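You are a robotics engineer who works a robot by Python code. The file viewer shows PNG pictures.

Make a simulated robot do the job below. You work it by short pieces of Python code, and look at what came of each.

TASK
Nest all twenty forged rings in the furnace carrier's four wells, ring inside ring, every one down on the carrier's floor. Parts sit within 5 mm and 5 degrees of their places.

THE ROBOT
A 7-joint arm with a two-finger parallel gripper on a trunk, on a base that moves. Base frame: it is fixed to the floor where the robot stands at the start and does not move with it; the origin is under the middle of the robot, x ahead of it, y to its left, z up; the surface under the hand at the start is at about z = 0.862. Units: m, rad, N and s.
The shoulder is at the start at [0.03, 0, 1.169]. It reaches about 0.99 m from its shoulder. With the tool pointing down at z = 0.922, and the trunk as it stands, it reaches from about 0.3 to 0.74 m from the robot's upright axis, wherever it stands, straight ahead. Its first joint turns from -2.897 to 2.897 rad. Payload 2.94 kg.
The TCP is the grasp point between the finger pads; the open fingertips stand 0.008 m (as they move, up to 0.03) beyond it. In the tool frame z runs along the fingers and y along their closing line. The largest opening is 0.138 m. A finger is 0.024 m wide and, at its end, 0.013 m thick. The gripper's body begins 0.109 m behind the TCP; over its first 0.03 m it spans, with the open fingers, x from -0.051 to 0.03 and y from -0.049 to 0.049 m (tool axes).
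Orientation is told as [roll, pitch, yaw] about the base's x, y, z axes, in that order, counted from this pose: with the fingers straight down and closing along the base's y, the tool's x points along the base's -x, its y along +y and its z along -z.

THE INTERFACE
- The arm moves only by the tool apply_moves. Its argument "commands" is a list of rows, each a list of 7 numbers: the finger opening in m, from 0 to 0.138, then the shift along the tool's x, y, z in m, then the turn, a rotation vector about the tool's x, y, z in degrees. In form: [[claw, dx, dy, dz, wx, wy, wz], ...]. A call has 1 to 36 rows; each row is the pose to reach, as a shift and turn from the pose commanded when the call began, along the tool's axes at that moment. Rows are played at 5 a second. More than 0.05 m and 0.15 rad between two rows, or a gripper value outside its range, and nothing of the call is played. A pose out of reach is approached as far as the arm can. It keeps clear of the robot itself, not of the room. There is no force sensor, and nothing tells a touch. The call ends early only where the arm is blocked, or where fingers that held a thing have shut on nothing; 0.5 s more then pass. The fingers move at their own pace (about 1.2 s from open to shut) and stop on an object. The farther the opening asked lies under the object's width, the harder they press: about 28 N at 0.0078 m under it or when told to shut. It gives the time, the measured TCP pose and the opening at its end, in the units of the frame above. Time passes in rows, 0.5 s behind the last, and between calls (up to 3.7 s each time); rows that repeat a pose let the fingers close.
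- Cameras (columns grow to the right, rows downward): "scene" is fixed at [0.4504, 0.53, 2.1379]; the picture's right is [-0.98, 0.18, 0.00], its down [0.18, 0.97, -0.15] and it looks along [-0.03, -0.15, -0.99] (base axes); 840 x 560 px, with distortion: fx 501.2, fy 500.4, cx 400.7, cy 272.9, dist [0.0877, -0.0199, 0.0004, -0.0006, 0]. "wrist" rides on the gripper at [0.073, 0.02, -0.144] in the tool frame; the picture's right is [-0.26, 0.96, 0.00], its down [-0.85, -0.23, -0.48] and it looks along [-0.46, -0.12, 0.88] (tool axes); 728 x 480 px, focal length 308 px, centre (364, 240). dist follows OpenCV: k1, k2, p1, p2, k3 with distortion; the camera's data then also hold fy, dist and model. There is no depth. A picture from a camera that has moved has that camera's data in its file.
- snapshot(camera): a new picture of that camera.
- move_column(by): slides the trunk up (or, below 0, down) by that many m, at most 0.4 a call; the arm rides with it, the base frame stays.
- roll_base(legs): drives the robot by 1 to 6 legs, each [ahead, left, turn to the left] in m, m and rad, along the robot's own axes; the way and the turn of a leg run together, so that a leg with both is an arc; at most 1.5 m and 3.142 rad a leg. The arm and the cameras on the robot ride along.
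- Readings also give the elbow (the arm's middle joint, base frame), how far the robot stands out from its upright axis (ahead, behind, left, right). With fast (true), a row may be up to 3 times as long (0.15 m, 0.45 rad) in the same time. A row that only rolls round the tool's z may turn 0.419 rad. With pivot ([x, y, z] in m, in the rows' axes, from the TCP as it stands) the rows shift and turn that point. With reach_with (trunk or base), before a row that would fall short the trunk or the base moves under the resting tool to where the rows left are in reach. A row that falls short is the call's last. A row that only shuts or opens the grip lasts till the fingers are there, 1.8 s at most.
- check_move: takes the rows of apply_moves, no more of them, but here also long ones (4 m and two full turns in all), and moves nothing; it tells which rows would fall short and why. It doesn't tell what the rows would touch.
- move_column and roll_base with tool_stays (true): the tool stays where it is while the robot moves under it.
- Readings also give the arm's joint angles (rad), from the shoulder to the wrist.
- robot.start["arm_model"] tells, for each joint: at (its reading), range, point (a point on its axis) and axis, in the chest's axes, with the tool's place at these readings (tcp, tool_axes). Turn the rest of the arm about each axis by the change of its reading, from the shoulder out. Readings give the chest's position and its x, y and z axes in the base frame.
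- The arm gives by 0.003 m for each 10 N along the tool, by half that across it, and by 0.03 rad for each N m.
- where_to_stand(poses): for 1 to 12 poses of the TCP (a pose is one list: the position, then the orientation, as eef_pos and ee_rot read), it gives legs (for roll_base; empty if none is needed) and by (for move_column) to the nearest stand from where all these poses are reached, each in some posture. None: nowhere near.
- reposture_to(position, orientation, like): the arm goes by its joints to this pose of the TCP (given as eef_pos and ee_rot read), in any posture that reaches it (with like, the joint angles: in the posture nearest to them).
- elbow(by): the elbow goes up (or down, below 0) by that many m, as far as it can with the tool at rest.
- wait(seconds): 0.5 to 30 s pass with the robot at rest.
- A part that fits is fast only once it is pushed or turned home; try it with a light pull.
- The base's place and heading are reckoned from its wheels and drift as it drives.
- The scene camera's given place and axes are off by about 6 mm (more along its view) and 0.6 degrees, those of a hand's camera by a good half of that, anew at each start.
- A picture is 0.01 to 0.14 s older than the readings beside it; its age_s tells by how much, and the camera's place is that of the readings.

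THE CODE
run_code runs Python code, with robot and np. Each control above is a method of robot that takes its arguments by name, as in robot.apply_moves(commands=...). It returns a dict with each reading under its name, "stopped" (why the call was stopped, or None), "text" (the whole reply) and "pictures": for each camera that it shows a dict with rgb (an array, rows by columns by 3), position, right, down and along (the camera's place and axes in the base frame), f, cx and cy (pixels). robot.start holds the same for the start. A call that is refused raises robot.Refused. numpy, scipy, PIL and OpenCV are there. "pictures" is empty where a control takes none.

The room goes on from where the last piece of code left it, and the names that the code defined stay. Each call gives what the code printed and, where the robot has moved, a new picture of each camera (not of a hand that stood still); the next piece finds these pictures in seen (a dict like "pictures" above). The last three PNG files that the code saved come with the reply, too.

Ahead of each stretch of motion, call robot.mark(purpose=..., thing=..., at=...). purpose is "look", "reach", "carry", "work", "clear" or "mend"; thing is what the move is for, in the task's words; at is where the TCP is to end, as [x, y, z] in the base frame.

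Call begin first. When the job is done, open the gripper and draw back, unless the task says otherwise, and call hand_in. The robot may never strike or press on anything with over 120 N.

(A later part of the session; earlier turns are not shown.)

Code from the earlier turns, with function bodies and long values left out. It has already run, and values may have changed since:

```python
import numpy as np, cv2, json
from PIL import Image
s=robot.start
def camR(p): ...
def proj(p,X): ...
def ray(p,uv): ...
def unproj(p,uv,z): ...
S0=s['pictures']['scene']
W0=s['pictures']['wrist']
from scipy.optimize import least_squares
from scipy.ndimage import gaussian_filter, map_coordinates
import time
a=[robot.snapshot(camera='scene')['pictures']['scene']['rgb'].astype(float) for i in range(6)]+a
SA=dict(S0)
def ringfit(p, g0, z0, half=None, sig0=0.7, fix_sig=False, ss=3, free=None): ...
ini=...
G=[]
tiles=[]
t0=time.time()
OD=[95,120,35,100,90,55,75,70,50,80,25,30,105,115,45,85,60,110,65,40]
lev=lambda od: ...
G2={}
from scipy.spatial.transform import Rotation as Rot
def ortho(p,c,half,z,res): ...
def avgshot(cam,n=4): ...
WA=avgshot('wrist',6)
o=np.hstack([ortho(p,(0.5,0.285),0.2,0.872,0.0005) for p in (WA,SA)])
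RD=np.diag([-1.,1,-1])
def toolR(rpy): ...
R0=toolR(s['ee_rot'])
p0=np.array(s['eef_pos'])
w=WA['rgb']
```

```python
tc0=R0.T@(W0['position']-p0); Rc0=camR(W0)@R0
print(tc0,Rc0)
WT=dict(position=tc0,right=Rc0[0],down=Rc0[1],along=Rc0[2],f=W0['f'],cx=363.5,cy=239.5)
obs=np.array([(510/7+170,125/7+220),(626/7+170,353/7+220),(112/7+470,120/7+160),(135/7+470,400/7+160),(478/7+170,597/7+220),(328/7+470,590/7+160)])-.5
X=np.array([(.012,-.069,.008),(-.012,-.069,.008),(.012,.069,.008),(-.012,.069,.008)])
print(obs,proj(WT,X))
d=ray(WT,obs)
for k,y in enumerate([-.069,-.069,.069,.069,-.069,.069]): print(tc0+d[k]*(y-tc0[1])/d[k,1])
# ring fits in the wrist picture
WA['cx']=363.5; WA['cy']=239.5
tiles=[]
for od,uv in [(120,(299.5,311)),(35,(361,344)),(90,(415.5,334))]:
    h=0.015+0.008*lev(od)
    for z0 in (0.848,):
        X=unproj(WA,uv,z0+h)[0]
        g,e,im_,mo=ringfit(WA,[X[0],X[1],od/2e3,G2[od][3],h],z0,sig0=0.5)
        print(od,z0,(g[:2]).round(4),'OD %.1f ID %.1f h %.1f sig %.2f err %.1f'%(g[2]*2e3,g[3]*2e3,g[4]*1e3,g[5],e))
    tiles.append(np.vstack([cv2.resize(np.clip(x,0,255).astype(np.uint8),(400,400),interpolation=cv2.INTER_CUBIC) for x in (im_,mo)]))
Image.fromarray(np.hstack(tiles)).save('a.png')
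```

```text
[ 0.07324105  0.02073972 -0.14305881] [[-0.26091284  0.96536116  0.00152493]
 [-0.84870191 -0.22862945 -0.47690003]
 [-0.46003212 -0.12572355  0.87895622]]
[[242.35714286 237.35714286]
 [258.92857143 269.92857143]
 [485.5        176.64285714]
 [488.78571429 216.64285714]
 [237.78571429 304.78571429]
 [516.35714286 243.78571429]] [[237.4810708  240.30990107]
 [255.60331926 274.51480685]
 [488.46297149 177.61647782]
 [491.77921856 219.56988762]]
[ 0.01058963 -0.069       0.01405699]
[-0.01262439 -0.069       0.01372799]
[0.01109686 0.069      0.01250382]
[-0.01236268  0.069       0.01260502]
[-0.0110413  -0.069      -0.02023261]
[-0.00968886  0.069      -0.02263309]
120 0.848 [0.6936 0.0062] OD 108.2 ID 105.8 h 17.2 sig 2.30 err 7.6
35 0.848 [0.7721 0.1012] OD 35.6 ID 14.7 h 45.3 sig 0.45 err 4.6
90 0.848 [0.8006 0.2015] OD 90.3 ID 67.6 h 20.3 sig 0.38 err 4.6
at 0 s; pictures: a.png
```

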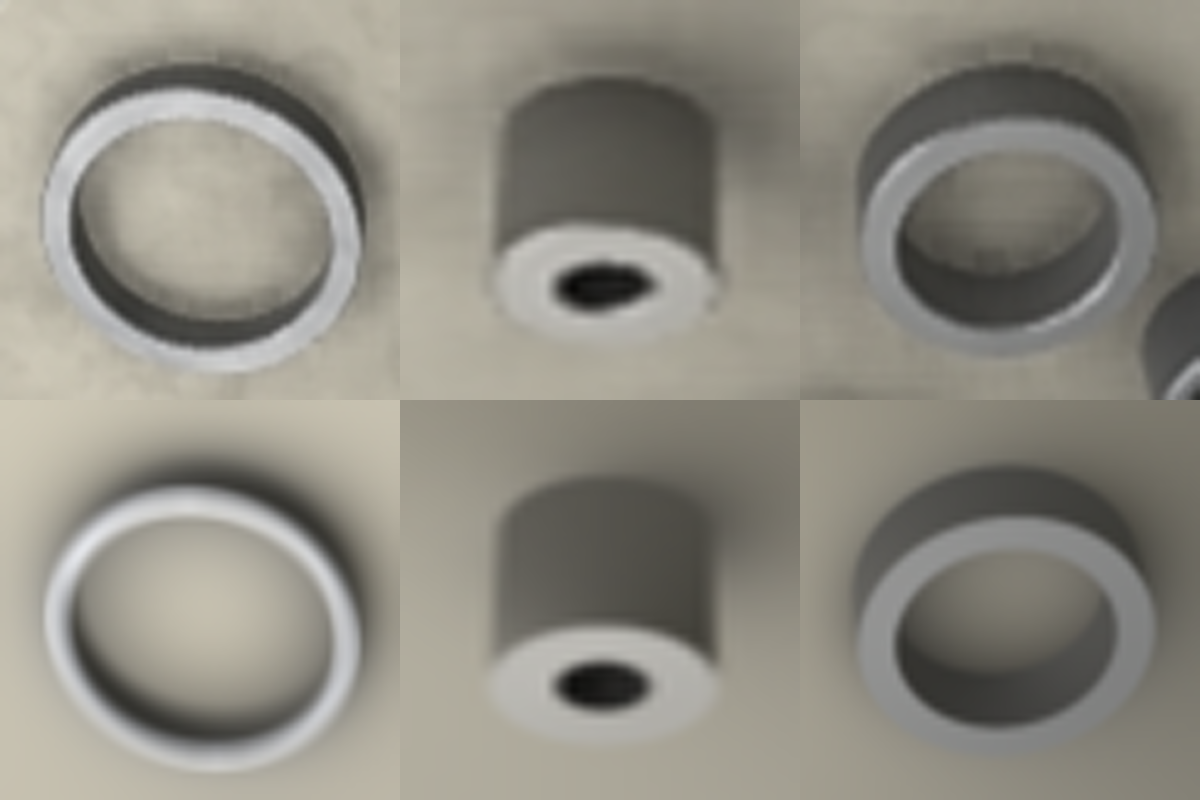

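```python
q2=2**.5
ab=lambda x,y:((x+y)/q2,(y-x)/q2)
xy=lambda a,b:np.array([(a-b)/q2,(a+b)/q2])
for a_,b_ in [(0.70,0),(0.74,0),(0.77,0),(0.80,0),(0.83,0),(0.86,0),(0.89,0),(0.92,0),(0.80,-0.4),(0.85,-0.4),(0.89,-0.4),(0.82,0.2),(0.86,0.2)]:
    t0=time.time()
    r=robot.where_to_stand(poses=[[*xy(a_,b_),0.93,0,0,0.785]])
    l=r.get('legs'); print(a_,b_,l,r.get('by'), np.round(ab(*l[0][:2]),3) if l else None, round(time.time()-t0,1))
```

```text
0.7 0 [[0.075, 0.075, 0.0]] 0.0 [0.106 0.   ] 0.3
0.74 0 [[0.075, 0.15, 0.0]] 0.0 [0.159 0.053] 0.4
0.77 0 [[0.075, 0.15, 0.0]] 0.0 [0.159 0.053] 0.3
0.8 0 [[0.15, 0.15, 0.0], [0.0, 0.0, 0.524]] 0.0 [0.212 0.   ] 0.3
0.83 0 [[0.15, 0.15, 0.0], [0.0, 0.0, 0.524]] 0.0 [0.212 0.   ] 0.4
0.86 0 [[0.225, 0.3, 0.0], [0.0, 0.0, 0.524]] -0.3 [0.371 0.053] 0.3
0.89 0 [[0.225, 0.3, 0.0], [0.0, 0.0, 0.524]] -0.3 [0.371 0.053] 0.4
0.92 0 [[0.3, 0.3, 0.0], [0.0, 0.0, 1.047]] -0.3 [0.424 0.   ] 0.3
0.8 -0.4 [[0.375, -0.075, 0.0], [0.0, 0.0, 0.524]] 0.0 [ 0.212 -0.318] 0.4
0.85 -0.4 [[0.375, -0.075, 0.0], [0.0, 0.0, 0.524]] 0.0 [ 0.212 -0.318] 0.4
0.89 -0.4 [[0.525, 0.075, 0.0], [0.0, 0.0, 1.047]] -0.3 [ 0.424 -0.318] 0.3
0.82 0.2 [[0.075, 0.225, 0.0], [0.0, 0.0, 0.524]] 0.0 [0.212 0.106] 0.3
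0.86 0.2 [[0.225, 0.3, 0.0], [0.0, 0.0, 0.524]] -0.3 [0.371 0.053] 0.2
at 0 s; pictures: scene, wrist
```

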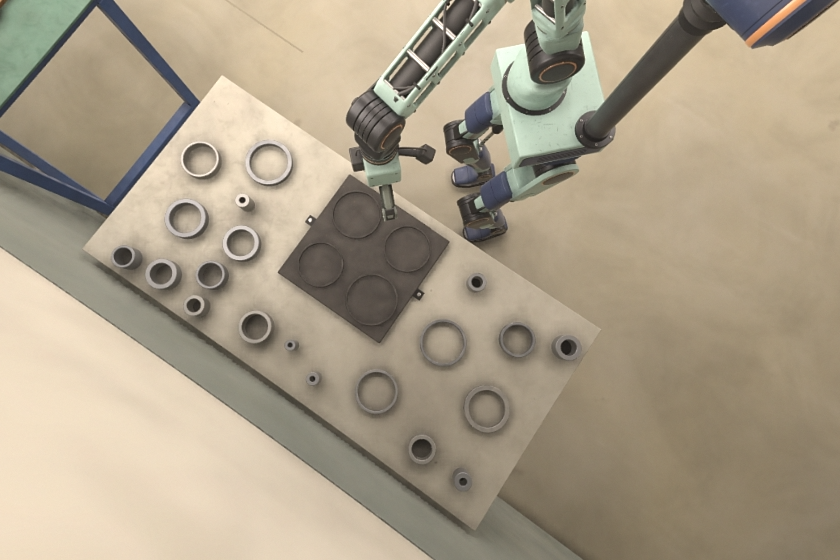

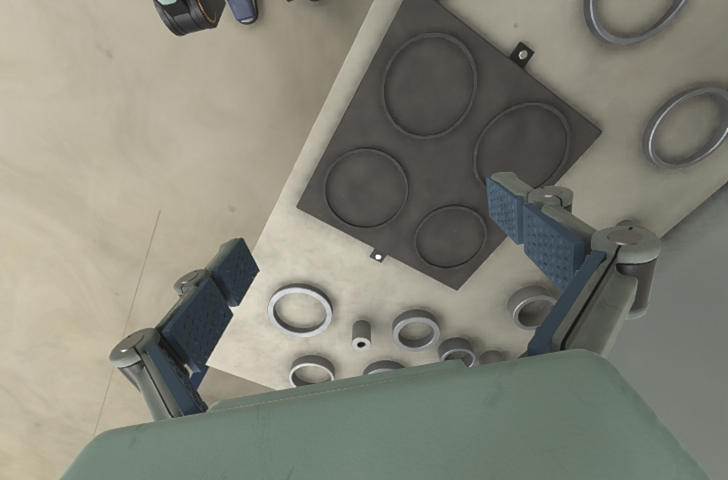

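```python
LOG=[]
def leg_to(cur,tgt):
    th=tgt[2]-cur[2]; c,s_=np.cos(cur[2]),np.sin(cur[2])
    d=np.array([[c,s_],[-s_,c]])@(np.array(tgt[:2])-cur[:2])
    V=np.eye(2) if abs(th)<1e-6 else np.array([[np.sin(th),-(1-np.cos(th))],[1-np.cos(th),np.sin(th)]])/th
    return [*map(float,np.linalg.solve(V,d)),float(th)]
leg=leg_to(np.array([0,0,0.]),[*xy(0.198,0.075),0.782]); print(leg)
robot.mark(purpose='reach',thing='110 mm forged ring',at=[*map(float,xy(0.621,0.275)),1.156])
r=robot.roll_base(legs=[leg]); print(r['text']); LOG.append(('base',r))
print(ab(*r['robot x, y, heading'][:2]), r['pictures'].keys())
```

```text
[0.15797476082828998, 0.14909412852977552, 0.782]
time_s: 2.6
eef_pos: [0.2336, 0.6371, 1.156]
ee_rot: [0.0, -0.001, 0.8]
finger_gap: 0.1382
joint angles: [0.058, 0.22, 0.616, 1.735, -0.134, 1.229, 0.593]
elbow: [0.1695, 0.3031, 1.5132]
trunk travel left (down, up): [-0.389, 0.065]
robot x, y, heading: [0.0813, 0.1954, 0.804]
stands out: [0.473, 0.283, 0.293, 0.283]
chest position: [0.0835, 0.1943, 1.1687]
chest axes: [[0.6965, 0.7176, 0.0001], [-0.7176, 0.6965, 0.0002], [0.0001, -0.0002, 1.0]]
(0.1956564463543177, 0.08068088373338506) dict_keys([])
at 3 s; pictures: scene, wrist
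```

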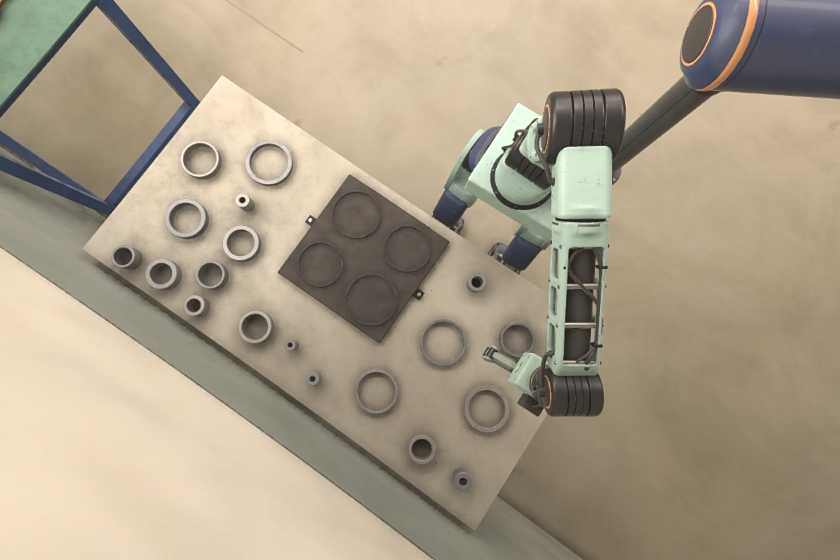

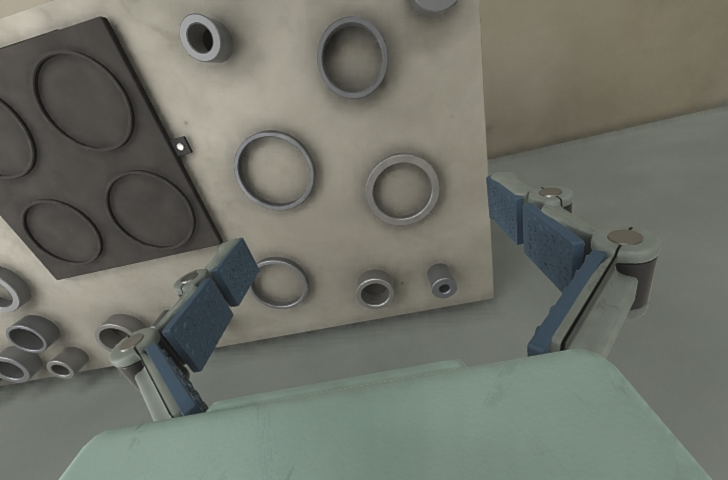

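```python
def wshot(r,tag,n=3):
    p=avgshot('wrist',n); p['cx']=363.5; p['cy']=239.5; p['rgb']=p['rgb'].astype(np.float32)
    p['r']={k:v for k,v in r.items() if k not in('pictures','text')}; p['tag']=tag
    return p
AM=s['arm_model']
def fk(r,q=None):
    q=np.array(r['joint angles'] if q is None else q); R=np.eye(3); t=np.zeros(3)
    for i in range(7):
        ax=np.array(AM['axis'][i]); ax/=np.linalg.norm(ax); pt=np.array(AM['point'][i])
        Ri=Rot.from_rotvec(ax*(q[i]-AM['at'][i])).as_matrix()
        t=t+R@(pt-Ri@pt); R=R@Ri
    A=np.array(r['chest axes']).T
    return np.array(r['chest position'])+A@(R@AM['tcp']+t), A@R@np.array(AM['tool_axes']).T
WA['r']={k:v for k,v in s.items() if k not in('pictures','text')}; WA['tag']='start'
W1=wshot(r,'L1')
for W in (WA,W1):
    rr=W['r']; R=toolR(rr['ee_rot']); print('eef',R.T@(W['position']-rr['eef_pos']),Rot.from_matrix(Rc0.T@camR(W)@R).as_rotvec())
    pf,Rf=fk(rr); print('fk',pf,Rf.T@(W['position']-pf),Rot.from_matrix(Rc0.T@camR(W)@Rf).as_rotvec())
tiles=[]
for od,uv in [(110,(402,190)),(115,(274,170)),(85,(353,57)),(65,(375,293)),(40,(444,287))]:
    h=0.015+0.008*lev(od); z0=0.85
    X=unproj(W1,uv,z0+h)[0]
    g,e,im_,mo=ringfit(W1,[X[0],X[1],od/2e3,G2[od][3],h],z0,sig0=0.4,fix_sig=True)
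    print(od,z0,(g[:2]).round(4),(g[:2]-G2[od][:2]).round(4),'OD %.1f ID %.1f h %.1f sig %.2f err %.1f'%(g[2]*2e3,g[3]*2e3,g[4]*1e3,g[5],e))
    tiles.append(np.vstack([cv2.resize(np.clip(x,0,255).astype(np.uint8),(320,320),interpolation=cv2.INTER_CUBIC) for x in (im_,mo)]))
Image.fromarray(np.hstack(tiles)).save('a.png')
```

```text
eef [ 0.07324105  0.02073972 -0.14305881] [-3.57550585e-18  1.44646992e-17  1.74567832e-18]
fk [0.42205907 0.20024256 1.1575751 ] [ 0.0721178   0.02087922 -0.14190661] [ 0.00180034  0.00019665 -0.00052136]
eef [ 0.07230905  0.02163702 -0.14407238] [ 0.00264994  0.00069199 -0.0017501 ]
fk [0.23411922 0.63685836 1.15655737] [ 0.07268325  0.02215157 -0.14342465] [ 0.00224647  0.00180001 -0.00058808]
110 0.85 [0.2739 0.7303] [0.0047 0.0258] OD 111.5 ID 88.0 h 7.8 sig 0.40 err 4.2
115 0.85 [0.3408 0.5551] [-0.0031  0.0277] OD 111.4 ID 102.0 h 18.7 sig 0.40 err 5.1
85 0.85 [0.1629 0.5827] [0.0002 0.029 ] OD 81.9 ID 72.5 h 29.6 sig 0.40 err 2.8
65 0.85 [0.4479 0.7884] [0.0039 0.0247] OD 66.5 ID 47.6 h 26.0 sig 0.40 err 7.6
40 0.85 [0.3689 0.8736] [0.0052 0.0276] OD 42.9 ID 16.8 h 41.8 sig 0.40 err 5.7
at 3 s; pictures: a.png
```

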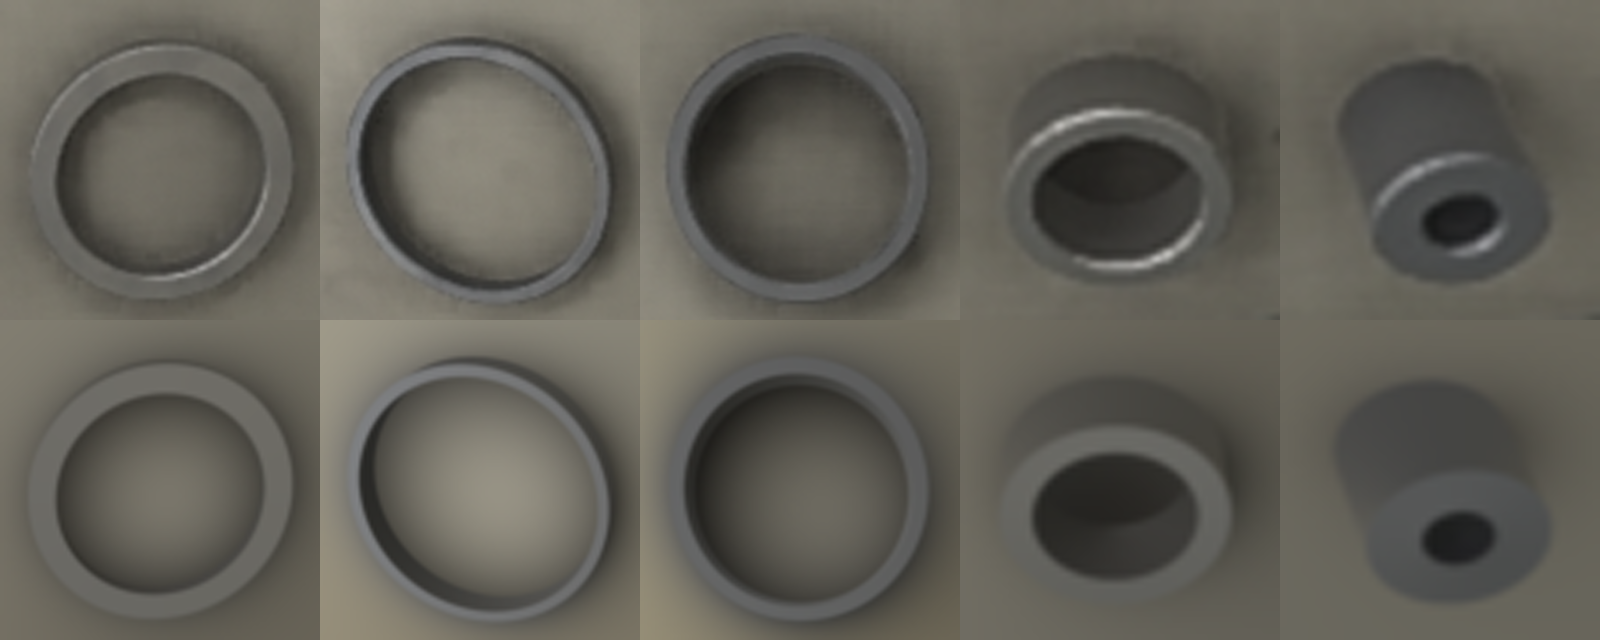

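```python
CMD={'p':np.array([0.2338,0.6370,1.1564]),'R':toolR([0,0,0.8004]),'g':0.138}
SH=[]   # wrist shots
def yawR(y): return toolR([0,0,y])
def cur_yaw(): return Rot.from_matrix(CMD['R']@RD).as_euler('xyz')[2]
def to_rows(traj):
    return [[float(np.clip(g,0,0.138)),*map(float,CMD['R'].T@(p-CMD['p'])),*map(float,np.degrees(Rot.from_matrix(CMD['R'].T@R).as_rotvec()))] for p,R,g in traj]
def play(traj,tag,shot=True,check=False):
    global LAST
    rows=to_rows(traj)
    if check:
        c=robot.check_move(commands=rows)
        if 'every row is in reach' not in c['text']: raise RuntimeError(c['text'])
    r=robot.apply_moves(commands=rows); LAST=r
    CMD['p'],CMD['R'],CMD['g']=np.array(traj[-1][0]),traj[-1][1],traj[-1][2]
    e=np.array(r['eef_pos'])-CMD['p']; er=Rot.from_matrix(toolR(r['ee_rot'])@CMD['R'].T).as_rotvec()
    print(tag,'rows',len(rows),'t',r['time_s'],'pos',r['eef_pos'],'err mm',(e*1e3).round(1),'mrad',(er*1e3).round(0),'gap',r['finger_gap'],'stopped',r['stopped'])
    LOG.append((tag,{k:v for k,v in r.items() if k!='pictures'},dict(CMD)))
    if shot:
        W=wshot(r,tag); W['cmd']=dict(CMD); W['stand']=STAND; SH.append(W)
    if r['stopped']: raise RuntimeError(r['text'])
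    return r
def rounded(pts,rad):
    pts=[np.array(p,float) for p in pts]; out=[pts[0]]
    for i in range(1,len(pts)-1):
        a,b,c=pts[i-1:i+2]; la,lc=np.linalg.norm(a-b),np.linalg.norm(c-b); r1,r2=rad[i-1]
        A=b+(a-b)/la*min(r1,la*(1 if i==1 else .5)); C=b+(c-b)/lc*min(r2,lc*(1 if i==len(pts)-2 else .5))
        out+=[(1-t)**2*A+2*t*(1-t)*b+t*t*C for t in np.linspace(0,1,25)]
    out.append(pts[-1]); return np.array(out)
def timed(path,R1,g1,vmax=0.23,acc=0.35,dec=0.3,gspan=(0.1,0.8),rspan=(0.05,0.95),nmin=2):
    sl=np.r_[0,np.cumsum(np.linalg.norm(np.diff(path,axis=0),axis=1))]; L=sl[-1]
    ss_=np.linspace(0,L,2001); sm=(ss_[1:]+ss_[:-1])/2
    v=np.minimum(vmax,np.minimum(np.sqrt(2*acc*sm),np.sqrt(2*dec*(L-sm))))
    tt=np.r_[0,np.cumsum(np.diff(ss_)/v)]
    rv=Rot.from_matrix(R1@CMD['R'].T).as_rotvec()
    n=max(nmin,int(np.ceil(tt[-1]/0.2)))
    sst=lambda x:(lambda u:0.5*u+0.5*u*u*(3-2*u))(np.clip(x,0,1))
    while True:
        sk=np.interp(np.arange(n+1)/n*tt[-1],tt,ss_); fr=sst((sk/L-rspan[0])/(rspan[1]-rspan[0]))
        if np.max(np.diff(fr))*np.linalg.norm(rv)<0.145: break
        n+=1
    fg=np.clip((sk/L-gspan[0])/(gspan[1]-gspan[0]),0,1)
    gs=CMD['g']+(g1-CMD['g'])*fg; last=CMD['g']
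    for k in range(n+1):   # no steps of the opening under 3 mm
        if abs(gs[k]-g1)<0.0035 and fg[k]>0: gs[k]=g1
        elif abs(gs[k]-last)<0.0035: gs[k]=last
        last=gs[k]
    return [(np.array([np.interp(sk[k],sl,path[:,j]) for j in range(3)]),Rot.from_rotvec(rv*fr[k]).as_matrix()@CMD['R'],gs[k]) for k in range(1,n+1)]
STAND=1
W1['cmd']=dict(CMD); W1['stand']=1; SH.append(W1)
tgt=np.array([0.274,0.731,0.918])
robot.mark(purpose='reach',thing='110 mm forged ring',at=tgt.tolist())
tr=timed(rounded([CMD['p'],tgt+[0,0,0.09],tgt],[(0.1,0.08)]),yawR(1.1),0.130)
r=play(tr,'pre110',check=True); print(r['text'])
Image.fromarray(np.clip(SH[-1]['rgb']*1.3,0,255).astype(np.uint8)[60:380,140:620]).resize((1440,960),Image.BICUBIC).save('a.png')
```

```text
pre110 rows 10 t 5.0 pos [0.2732, 0.7335, 0.9166] err mm [-0.8  2.5 -1.4] mrad [-1.  5. -3.] gap 0.1302 stopped None
time_s: 5.0
eef_pos: [0.2732, 0.7335, 0.9166]
ee_rot: [0.004, 0.003, 1.097]
finger_gap: 0.1302
joint angles: [-0.103, 0.808, 0.504, 1.6, -0.475, 0.859, 0.496]
elbow: [0.2674, 0.4468, 1.3952]
joints allow a turn about the tool's z of: [3.491, -3.84]
trunk travel left (down, up): [-0.389, 0.065]
robot x, y, heading: [0.0813, 0.1957, 0.804]
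stands out: [0.572, 0.283, 0.325, 0.283]
chest position: [0.0835, 0.1948, 1.169]
chest axes: [[0.6962, 0.7179, 0.0], [-0.7179, 0.6962, 0.0], [0.0, 0.0, 1.0]]
at 5 s; pictures: scene, wrist, a.png
```

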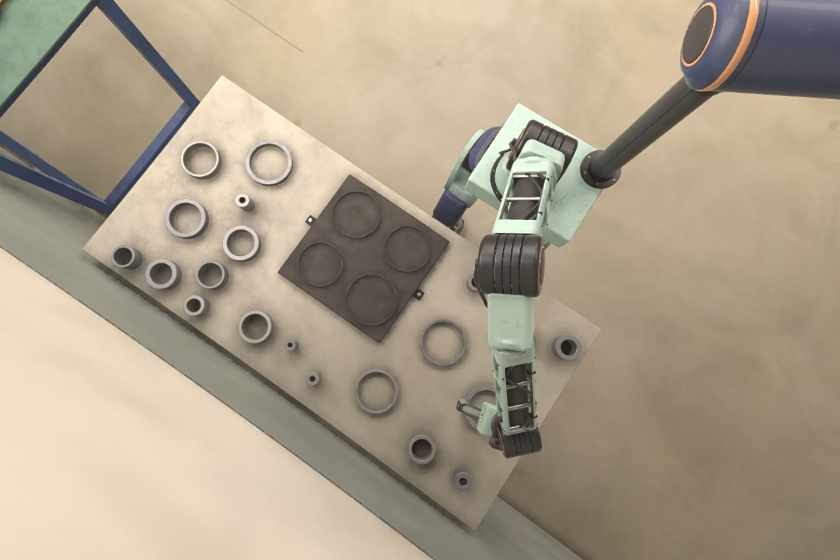

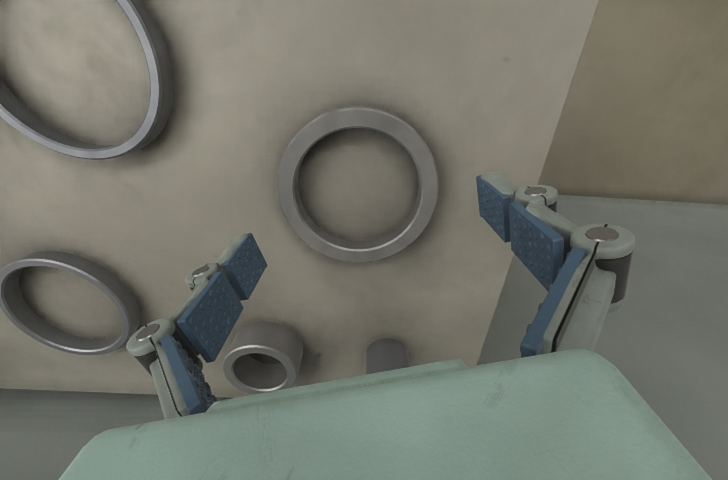

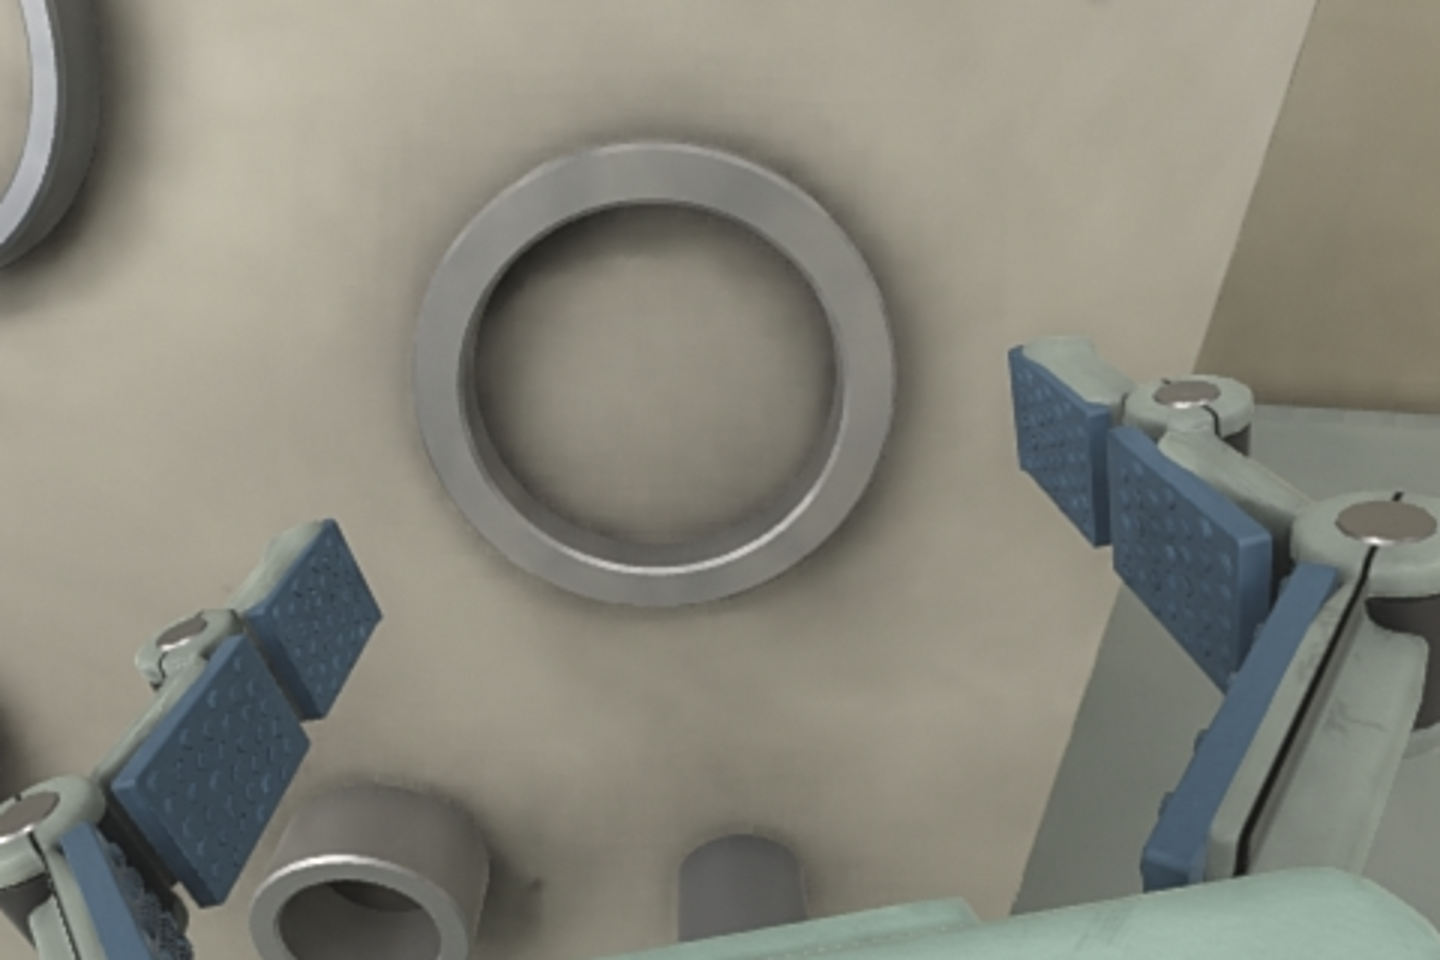

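```python
CH=0.0008
def gmask(W):
    im=cv2.GaussianBlur(W['rgb'],(0,0),1.0); R_,G_,B_=im[...,0],im[...,1],im[...,2]; S=im.sum(2)/3+8
    m=((B_-R_)/S>0.25)|((G_-np.maximum(R_,B_))/S>0.035)
    m=cv2.morphologyEx(m.astype(np.uint8),cv2.MORPH_OPEN,np.ones((3,3),np.uint8))
    return cv2.dilate(m,np.ones((7,7),np.uint8))>0
def frame(g):
    return Rot.from_rotvec([g.get('tx',0),g.get('ty',0),0]).as_matrix()
def hidden(X,C,g,m=0.0015):
    # is the sight line from X to C cut by ring g (grown by m)?
    F=frame(g); o=np.array([g['x'],g['y'],g['z']]); X=(X-o)@F; C=(C-o)@F; out=np.zeros(len(X),bool)
    for z in np.linspace(0,-g['h'],14):
        t=(z-X[:,2])/(C[2]-X[:,2]); Q=X+t[:,None]*(C-X); rr=np.hypot(Q[:,0],Q[:,1])
        out|=(t>1e-4)&(rr<g['Ro']+m)&(rr>g['Ri']-m)
    return out
def edges(g,C,th,side=None):
    # kinds: 0 outer outline, 1 inner outline, 2 outer chamfer/wall, 3 inner chamfer/wall
    F=frame(g); o=np.array([g['x'],g['y'],g['z']]); Cl=(C-o)@F; e=np.c_[np.cos(th),np.sin(th)]; c=g.get('c',CH)
    X=[];T=[];X2=[]
    for k,(R_,sg) in enumerate(((g['Ro'],1),(g['Ri'],-1))):
        t=sg*(R_-e@Cl[:2])/Cl[2]; top=(t>0) if side is None else side[k]
        X.append(np.c_[e*(R_-sg*c*np.minimum(1,abs(t)))[:,None],np.where(top,0,-g['h'])]); T.append(t)
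        X2.append(np.c_[e*R_,0*th-c])
    return [x@F.T+o for x in X+X2],T
def find_edges(W,g,sr,occ=(),kinds=(0,1),N=180,nobottom=False):
    th=np.arange(N)*2*np.pi/N; C=W['position']; Xs,T=edges(g,C,th); side=[t>0 for t in T]
    Xd,_=edges(g,C,th+1e-3,side)
    if 'mask' not in W: W['mask']=gmask(W)
    if 'lg' not in W: W['lg']=cv2.GaussianBlur(W['rgb'].astype(np.float32),(0,0),0.6)
    out=[]; ds=np.arange(-sr-1,sr+1.01,0.125); Hh,Ww=W['mask'].shape
    for k in kinds:
        uv=proj(W,Xs[k]); tg=proj(W,Xd[k])-uv; tg/=np.linalg.norm(tg,axis=1)[:,None]; n=np.c_[tg[:,1],-tg[:,0]]
        ok=(uv[:,0]>4)&(uv[:,0]<Ww-5)&(uv[:,1]>4)&(uv[:,1]<Hh-5)&((Xs[k]-C)@W['along']>0.03)
        ok&=~W['mask'][np.clip(uv[:,1].round(),0,Hh-1).astype(int),np.clip(uv[:,0].round(),0,Ww-1).astype(int)]
        for o in occ: ok&=~hidden(Xs[k],C,o)
        t=T[k%2]; mpp=np.linalg.norm(Xs[k]-C,axis=1)/W['f']
        if k==1:
            F=frame(g); o_=np.array([g['x'],g['y'],g['z']]); Xl=(Xs[k]-o_)@F; Cl=(C-o_)@F
            Q=Xl+(-Xl[:,2]/(Cl[2]-Xl[:,2]))[:,None]*(Cl-Xl); ok&=(t>0)|(np.hypot(Q[:,0],Q[:,1])<g['Ri']-0.0015)
        if k>=2: ok&=t<0
        if k<2 and nobottom and (nobottom is True or k in nobottom): ok&=t>0
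        ok&=(t>0)|(-t*g['h']>2.5*mpp)
        P_=(uv[:,None]+n[:,None]*ds[None,:,None])
        pr=np.stack([map_coordinates(W['lg'][...,c],[P_[ok][...,1],P_[ok][...,0]],order=3,prefilter=False,mode='nearest') for c in range(3)],-1)
        gr=pr[:,8:]-pr[:,:-8]; mag=np.sqrt(gr.mean(2)**2+2*(gr[...,0]-gr[...,2])**2); dd=ds[4:-4]
        for m_,i in zip(mag,np.where(ok)[0]):
            pk=np.where((m_[1:-1]>=m_[:-2])&(m_[1:-1]>m_[2:]))[0]+1
            if not len(pk): continue
            j=pk[np.argmax(m_[pk]*np.exp(-.5*(dd[pk]/(0.7*sr))**2))]
            if m_[j]<2.0: continue
            out.append((k,th[i],side[k%2][i],*(uv[i]+n[i]*dd[j]),*n[i],min(1,m_[j]/7)))
    return np.array(out).reshape(-1,8)
def eres(W,g,E):
    sd=E[:,2]>0; Xs,_=edges(g,W['position'],E[:,1],[sd,sd]); X=np.stack(Xs)[E[:,0].astype(int),np.arange(len(E))]
    return ((proj(W,X)-E[:,3:5])*E[:,5:7]).sum(1)
def coarse(W,g,span,step=0.0007,occ=(),dzs=(0,),nobottom=False):
    th=np.arange(90)*2*np.pi/90; C=W['position']; Xs,T=edges(g,C,th); side=[t>0 for t in T]; Xd,_=edges(g,C,th+1e-3,side)
    sel=np.r_[side[0]|(not nobottom),side[1]|~hidden(Xs[1],C,g,-0.0009),~side[0],~side[1]]
    X=np.vstack(Xs); Xd=np.vstack(Xd)
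    for o in occ: sel&=~hidden(X,C,o,0.003)
    X=X[sel]; Xd=Xd[sel]; uv=proj(W,X); tg=proj(W,Xd)-uv; tg/=np.linalg.norm(tg,axis=1)[:,None]
    if 'mask' not in W: W['mask']=gmask(W)
    I=cv2.GaussianBlur(W['rgb'].mean(2).astype(np.float32),(0,0),0.7); I=I-0.8*cv2.GaussianBlur(I,(0,0),3); gy,gx=np.gradient(I); gx[W['mask']]=0; gy[W['mask']]=0
    a=np.arange(-span,span+1e-9,step); D=np.array([(x,y,z) for x in a for y in a for z in dzs])
    U=proj(W,(X[None]+D[:,None]).reshape(-1,3)); f=lambda G:map_coordinates(G,[U[:,1],U[:,0]],order=1).reshape(len(D),-1)
    sc=np.minimum(abs(f(gx)*tg[:,1]-f(gy)*tg[:,0]),6).sum(1); d=D[np.argmax(sc)]
    return dict(g,x=g['x']+d[0],y=g['y']+d[1],z=g['z']+d[2])
def efit(W,g,free=('x','y','z'),srs=(3,2,1.5),occ=(),kinds=(0,1),prior={},nobottom=False):
    g=dict(g); g0=dict(g)
    for sr in srs:
        E=find_edges(W,g,sr,occ,kinds,nobottom=nobottom)
        def res(q):
            gg=dict(g,**dict(zip(free,q/1e3)))
            return np.r_[eres(W,gg,E)*E[:,7],[(gg[k]-g0.get(k,0))/v for k,v in prior.items()]]
        o=least_squares(res,[g.get(k,0)*1e3 for k in free],loss='soft_l1',f_scale=0.25)
        g.update(zip(free,map(float,o.x/1e3)))
    e=eres(W,g,E); g['n']=len(E); g['e']=float(np.median(abs(e))*1.48)
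    return g,E
def show(W,gs,name='a.png',Es=(),gain=1.4,size=900,m=25,occ=True,ret=False):
    th=np.arange(120)*2*np.pi/120; U=[]
    for g in gs:
        Xs,T=edges(g,W['position'],th); X=np.vstack([Xs[0],Xs[1],Xs[2][T[0]<0],Xs[3][T[1]<0]]); ok=np.ones(len(X),bool)
        for o in gs: ok&=~hidden(X,W['position'],o,-0.0009)
        U.append(proj(W,X[ok]))
    A=np.vstack(U); lo=np.maximum(A.min(0)-m,0).astype(int); hi=np.minimum(A.max(0)+m,W['rgb'].shape[1::-1]).astype(int)
    k=size/max(hi-lo); im=cv2.resize(np.clip(W['rgb'][lo[1]:hi[1],lo[0]:hi[0]]*gain,0,255).astype(np.uint8),None,fx=k,fy=k,interpolation=cv2.INTER_CUBIC)
    for u,c in zip(U,[(255,0,0),(0,255,0),(0,200,255),(255,255,0),(255,0,255),(255,128,0)]*5):
        for q in (u-lo+.5)*k-.5: cv2.circle(im,tuple(int(v) for v in q.round()),1,c,-1)
    if ret: return im
    Image.fromarray(im).save(name)
def gs_(g): return 'x %.1f y %.1f z %.1f OD %.2f ID %.2f h %.1f tilt %.0f %.0f n %d e %.2f'%(g['x']*1e3,g['y']*1e3,g['z']*1e3,g['Ro']*2e3,g['Ri']*2e3,g['h']*1e3,g.get('tx',0)*1e3,g.get('ty',0)*1e3,g.get('n',0),g.get('e',0))
CHAIN={'A':[120,95,80,60,35],'B':[115,100,75,50,30],'C':[110,85,70,55,40],'D':[105,90,65,45,25]}
IDn={c[i]:c[i+1]+4 for c in CHAIN.values() for i in range(4)}; IDn.update({40:18,35:16,30:13.5,25:11.5})
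ZT=0.852
RING={od:dict(x=G2[od][0]+0.002,y=G2[od][1]+0.027,h=0.014+0.008*lev(od),z=ZT+0.014+0.008*lev(od),Ro=od/2e3,Ri=IDn[od]/2e3) for od in OD}
W=SH[-1]; out=[]
for od in (110,105,115,65):
    g=coarse(W,RING[od],0.008,dzs=(-.003,0,.003)); g,E=efit(W,g,('x','y','z','Ri','h'),kinds=(0,1,2,3)); print(od,gs_(g))
    g,E=efit(W,g,('x','y','z','Ri','h')); print(od,gs_(g)); out.append(g)
show(W,out[:1],'a.png'); show(W,out,'b.png',size=1400)
for od in (110,115,85,45,65,40,105):
    g=coarse(W1,RING[od],0.008); g,E=efit(W1,g,('x','y','z'),srs=(2,1.5,1)); print(od,gs_(g))
rr=W['r']; R=toolR(rr['ee_rot']); print('eef',R.T@(W['position']-rr['eef_pos']),Rot.from_matrix(Rc0.T@camR(W)@R).as_rotvec())
pf,Rf=fk(rr); print('fk',pf,Rf.T@(W['position']-pf),Rot.from_matrix(Rc0.T@camR(W)@Rf).as_rotvec())
for W in SH:
    pf,Rf=W['cmd']['p'],W['cmd']['R']; print('cmd',pf,Rf.T@(W['position']-pf),Rot.from_matrix(Rc0.T@camR(W)@Rf).as_rotvec())
```

```text
110 x 273.9 y 729.0 z 861.4 OD 110.00 ID 87.47 h 14.2 tilt 0 0 n 374 e 0.34
110 x 274.1 y 729.1 z 861.4 OD 110.00 ID 87.99 h 15.2 tilt 0 0 n 269 e 0.37
105 x 528.7 y 638.3 z 860.9 OD 105.00 ID 91.40 h 14.2 tilt 0 0 n 429 e 0.24
105 x 530.1 y 638.2 z 860.3 OD 105.00 ID 92.35 h 14.7 tilt 0 0 n 287 e 0.22
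115 x 347.4 y 552.2 z 857.8 OD 115.00 ID 105.97 h 17.9 tilt 0 0 n 230 e 0.18
115 x 346.7 y 552.7 z 858.5 OD 115.00 ID 105.26 h 17.1 tilt 0 0 n 159 e 0.33
65 x 445.2 y 787.0 z 878.8 OD 65.00 ID 46.82 h 29.5 tilt 0 0 n 361 e 0.34
65 x 449.9 y 789.4 z 875.5 OD 65.00 ID 48.63 h 31.1 tilt 0 0 n 210 e 0.28
110 x 273.9 y 731.1 z 858.9 OD 110.00 ID 89.00 h 14.0 tilt 0 0 n 239 e 0.24
115 x 344.3 y 553.9 z 859.8 OD 115.00 ID 104.00 h 14.0 tilt 0 0 n 260 e 0.33
85 x 162.9 y 581.4 z 870.2 OD 85.00 ID 74.00 h 22.0 tilt 0 0 n 180 e 0.28
45 x 232.3 y 425.1 z 885.9 OD 45.00 ID 29.00 h 38.0 tilt 0 0 n 303 e 0.56
65 x 446.2 y 788.1 z 880.6 OD 65.00 ID 49.00 h 30.0 tilt 0 0 n 311 e 0.36
40 x 365.4 y 869.2 z 901.0 OD 40.00 ID 18.00 h 46.0 tilt 0 0 n 262 e 0.19
105 x 533.1 y 638.1 z 856.3 OD 105.00 ID 94.00 h 14.0 tilt 0 0 n 257 e 0.63
eef [ 0.07313604  0.02050627 -0.14540039] [ 0.00072394  0.00069476 -0.00171864]
fk [0.27336029 0.73263834 0.91851523] [ 0.07219453  0.02079728 -0.14364312] [ 0.00185848 -0.00116286 -0.00068519]
cmd [0.2338 0.637  1.1564] [ 0.07251194  0.02187917 -0.1436    ] [ 0.00265048  0.00169252 -0.00214877]
cmd [0.274 0.731 0.918] [ 0.07077403  0.02198947 -0.1443    ] [ 0.00472482 -0.00230159 -0.0047271 ]
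at 5 s; pictures: a.png, b.png
```

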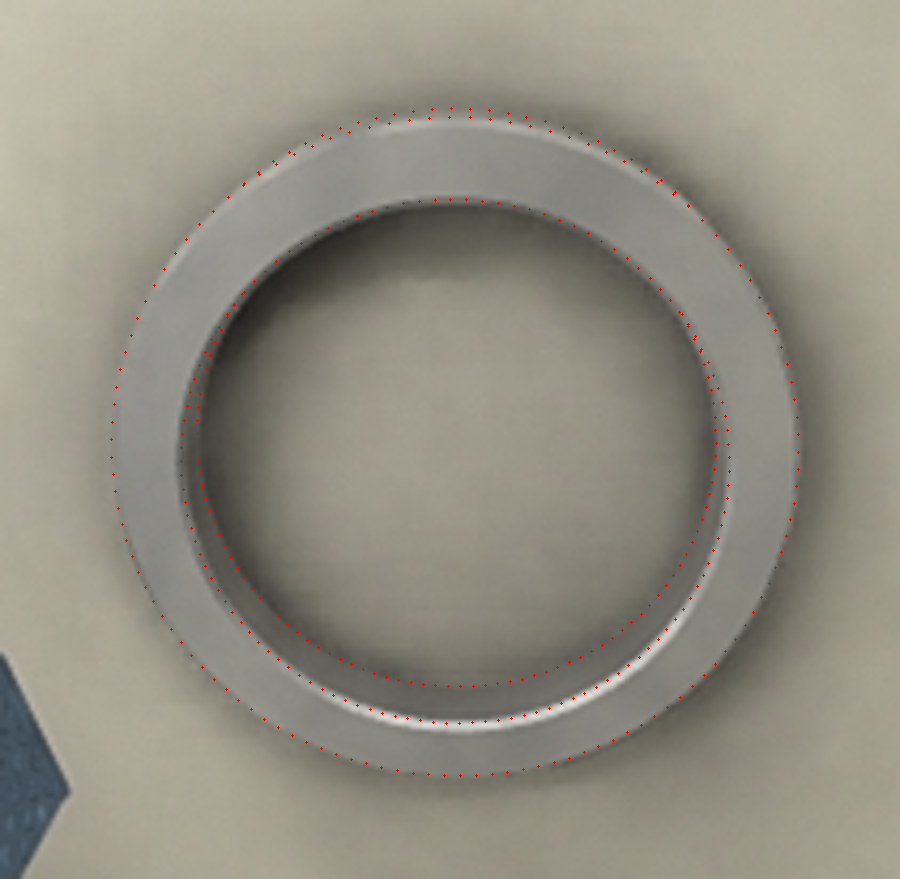

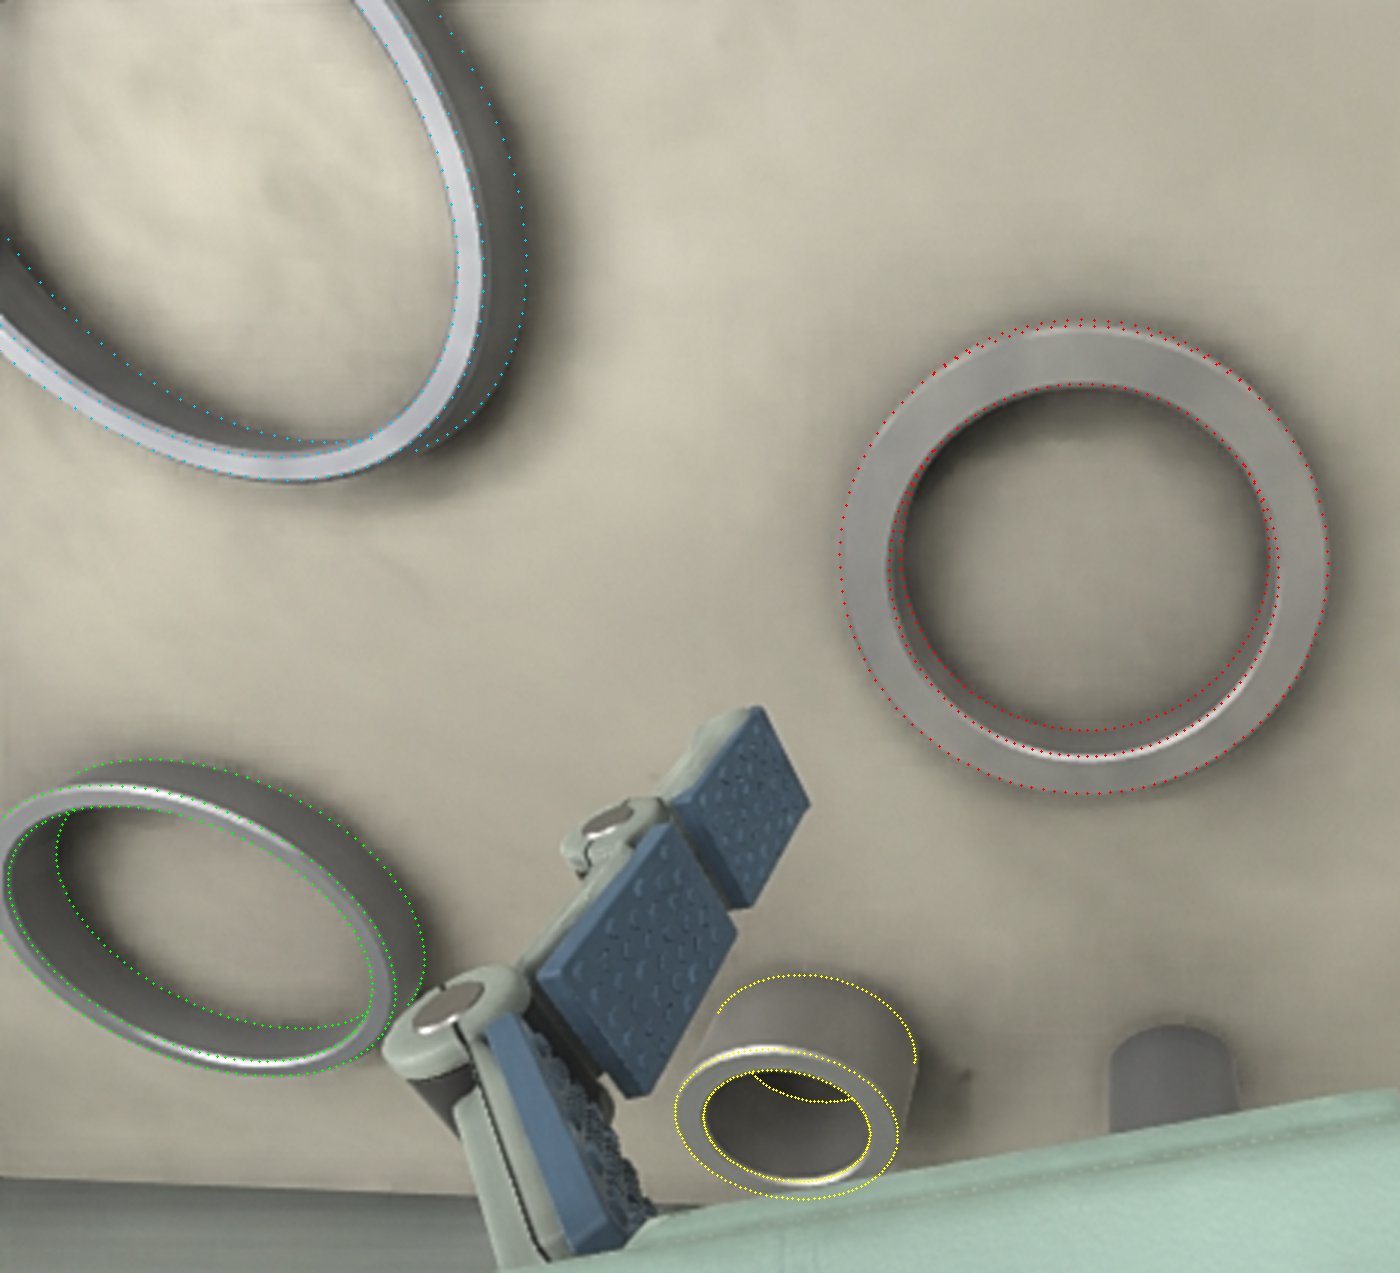

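```python
TC=np.array([0.0728,0.0207,-0.1440])
Rc1=Rc0@Rot.from_rotvec([0.0016,0.0004,-0.001]).as_matrix()
WT=dict(position=TC,right=Rc1[0],down=Rc1[1],along=Rc1[2],f=W0['f'],cx=363.5,cy=239.5)
def tipfit(W,gap,z0=None,verbose=True):
    im=cv2.GaussianBlur(W['rgb'].astype(np.float32),(0,0),0.6); Bm=(im[...,2]-im[...,0])
    def pts(q):
        x0,y0,z=q[:3]; L=[];D=[]
        for sg in (-1,1):
            for t in np.linspace(-0.009,0.009,12): L.append((x0+t,y0+sg*gap/2,z)); D.append((0,0,1))
            for t in np.linspace(0.003,0.026,12): L.append((x0-0.012,y0+sg*gap/2,z-t)); D.append((-1,0,0))
        L=np.array(L); D=np.array(D,float); uv=proj(WT,L); tg=proj(WT,L+1e-4*np.cross(D,[0,1,0]))-uv; n=np.c_[tg[:,1],-tg[:,0]]; n/=np.linalg.norm(n,axis=1)[:,None]
        n*=np.sign(((proj(WT,L+1e-4*D)-uv)*n).sum(1))[:,None]; return uv,n
    f=lambda I,U:map_coordinates(I,[U[...,1],U[...,0]],order=1)
    best=max(((lambda uv,n:(f(Bm,uv-n*1.5)-f(Bm,uv+n*1.5)).sum())(*pts((-0.0006,0,z))),z) for z in np.arange(0.008,0.042,0.0005))
    q=np.array([-0.0006,0,best[1]])
    for it in range(2):
        uv,n=pts(q); ds=np.arange(-3,3.01,.1); U=uv[:,None]+n[:,None]*ds[None,:,None]
        pr=map_coordinates(im[...,0],[U[...,1],U[...,0]],order=3,prefilter=False); gr=pr[:,10:]-pr[:,:-10]; ob=uv+n*ds[5:-5][gr.argmax(1)][:,None]
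        o=least_squares(lambda q:((pts(q/1e3)[0]-ob)*n).sum(1),q*1e3,loss='soft_l1',f_scale=0.3); q=o.x/1e3
    if verbose: print('tip gap %.1f'%(gap*1e3),(q*1e3).round(2),o.fun.reshape(4,12).mean(1).round(2),(o.fun.reshape(4,12)[:,-3:].mean(1)-o.fun.reshape(4,12)[:,:3].mean(1)).round(2))
    return q
tipfit(WA,0.1382);tipfit(W1,0.1382);tipfit(SH[-1],0.1302)
W=SH[-1]
g=dict(out[0],c=0.001)
g,E=efit(W,g,('x','y','z','Ri','h','c','tx','ty'),kinds=(0,1,2,3)); print(gs_(g),g['c'])
def polar(W,g,dr=0.008):
    th=np.arange(1440)*2*np.pi/1440; rr=np.arange(g['Ri']-dr,g['Ro']+dr,0.00005); F=frame(g)
    X=np.stack([np.outer(rr,np.cos(th)),np.outer(rr,np.sin(th)),np.zeros((len(rr),len(th)))],-1).reshape(-1,3)@F.T+[g['x'],g['y'],g['z']]
    uv=proj(W,X).reshape(len(rr),-1,2).astype(np.float32)
    im=np.clip(cv2.remap(W['rgb'],uv[...,0],uv[...,1],cv2.INTER_CUBIC)*1.6,0,255).astype(np.uint8)
    for R_ in (g['Ri'],g['Ro']): im[int((R_-rr[0])/0.00005),::6]=(255,0,0)
    return im,rr
im,rr=polar(W,g)
Q=unproj(W,E[:,3:5],g['z'])-[g['x'],g['y'],0]
Image.fromarray(im).save('a.png')
e=eres(W,g,E)
for k in range(4):
    print(k,[ (round(float(np.median(e[m])),1) if m.any() else None) for m in [(E[:,0]==k)&(E[:,1]//(np.pi/9)==j) for j in range(18)]])
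for i,od in enumerate((110,105,115,65)):
    for c in (0.0,0.0005,0.001,0.0015):
        g,E=efit(W,dict(out[i],c=c),('x','y','z','Ri','h'),kinds=(0,1,2,3)); print(od,c,gs_(g))
```

```text
tip gap 138.2 [-1.03 -0.39 14.37] [-0.01  0.   -0.14  0.33] [-0.07  0.85 -0.92  0.78]
tip gap 138.2 [-0.27  0.54 12.85] [ 0.   -0.27 -0.   -0.25] [ 0.03  1.07 -0.07  1.83]
tip gap 130.2 [-0.14  0.57 16.79] [ 0.02 -0.07 -0.04 -0.01] [-0.13  0.77 -0.07  1.03]
x 274.0 y 729.0 z 860.1 OD 110.00 ID 87.49 h 12.7 tilt 20 -4 n 366 e 0.19 0.00012581692741682156
0 [0.0, 0.1, 0.1, -0.0, 0.1, 0.1, -0.2, -0.6, 0.2, 0.1, None, None, None, -0.2, 0.0, 0.4, 0.7, -0.5]
1 [0.4, 0.1, -0.5, 0.4, 0.5, None, 0.1, 0.3, -0.3, -0.0, 0.3, -0.3, -0.2, 0.1, None, -0.2, -0.1, 0.0]
2 [None, None, None, None, None, None, None, None, None, None, None, None, None, None, None, None, None, None]
3 [-0.1, -0.1, -0.0, -0.0, -0.0, 0.0, 0.0, -0.2, None, None, None, None, None, None, None, 1.5, -0.1, 0.0]
110 0.0 x 273.9 y 729.0 z 860.6 OD 110.00 ID 87.47 h 12.6 tilt 0 0 n 367 e 0.36
110 0.0005 x 273.9 y 729.0 z 861.1 OD 110.00 ID 87.48 h 13.6 tilt 0 0 n 371 e 0.36
110 0.001 x 273.9 y 729.0 z 861.6 OD 110.00 ID 87.49 h 14.7 tilt 0 0 n 373 e 0.37
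110 0.0015 x 273.9 y 729.0 z 862.1 OD 110.00 ID 87.49 h 15.7 tilt 0 0 n 376 e 0.37
105 0.0 x 528.0 y 638.5 z 860.7 OD 105.00 ID 91.04 h 12.6 tilt 0 0 n 425 e 0.33
105 0.0005 x 528.4 y 638.4 z 860.9 OD 105.00 ID 91.23 h 13.6 tilt 0 0 n 431 e 0.26
105 0.001 x 528.8 y 638.4 z 861.0 OD 105.00 ID 91.42 h 14.5 tilt 0 0 n 429 e 0.20
105 0.0015 x 529.3 y 638.3 z 861.1 OD 105.00 ID 91.65 h 15.5 tilt 0 0 n 436 e 0.21
115 0.0 x 347.6 y 552.0 z 856.6 OD 115.00 ID 106.03 h 18.0 tilt 0 0 n 228 e 0.19
115 0.0005 x 347.4 y 552.2 z 857.5 OD 115.00 ID 105.99 h 17.3 tilt 0 0 n 231 e 0.19
115 0.001 x 347.4 y 552.2 z 858.0 OD 115.00 ID 105.98 h 18.3 tilt 0 0 n 231 e 0.19
115 0.0015 x 347.4 y 552.2 z 858.5 OD 115.00 ID 105.96 h 19.4 tilt 0 0 n 230 e 0.20
65 0.0 x 445.5 y 787.2 z 877.8 OD 65.00 ID 46.86 h 28.1 tilt 0 0 n 357 e 0.35
65 0.0005 x 445.1 y 787.0 z 878.6 OD 65.00 ID 46.79 h 28.9 tilt 0 0 n 359 e 0.31
65 0.001 x 445.3 y 787.0 z 878.9 OD 65.00 ID 46.84 h 29.9 tilt 0 0 n 358 e 0.28
65 0.0015 x 445.5 y 787.1 z 879.2 OD 65.00 ID 46.91 h 30.9 tilt 0 0 n 360 e 0.21
at 5 s; pictures: a.png
```

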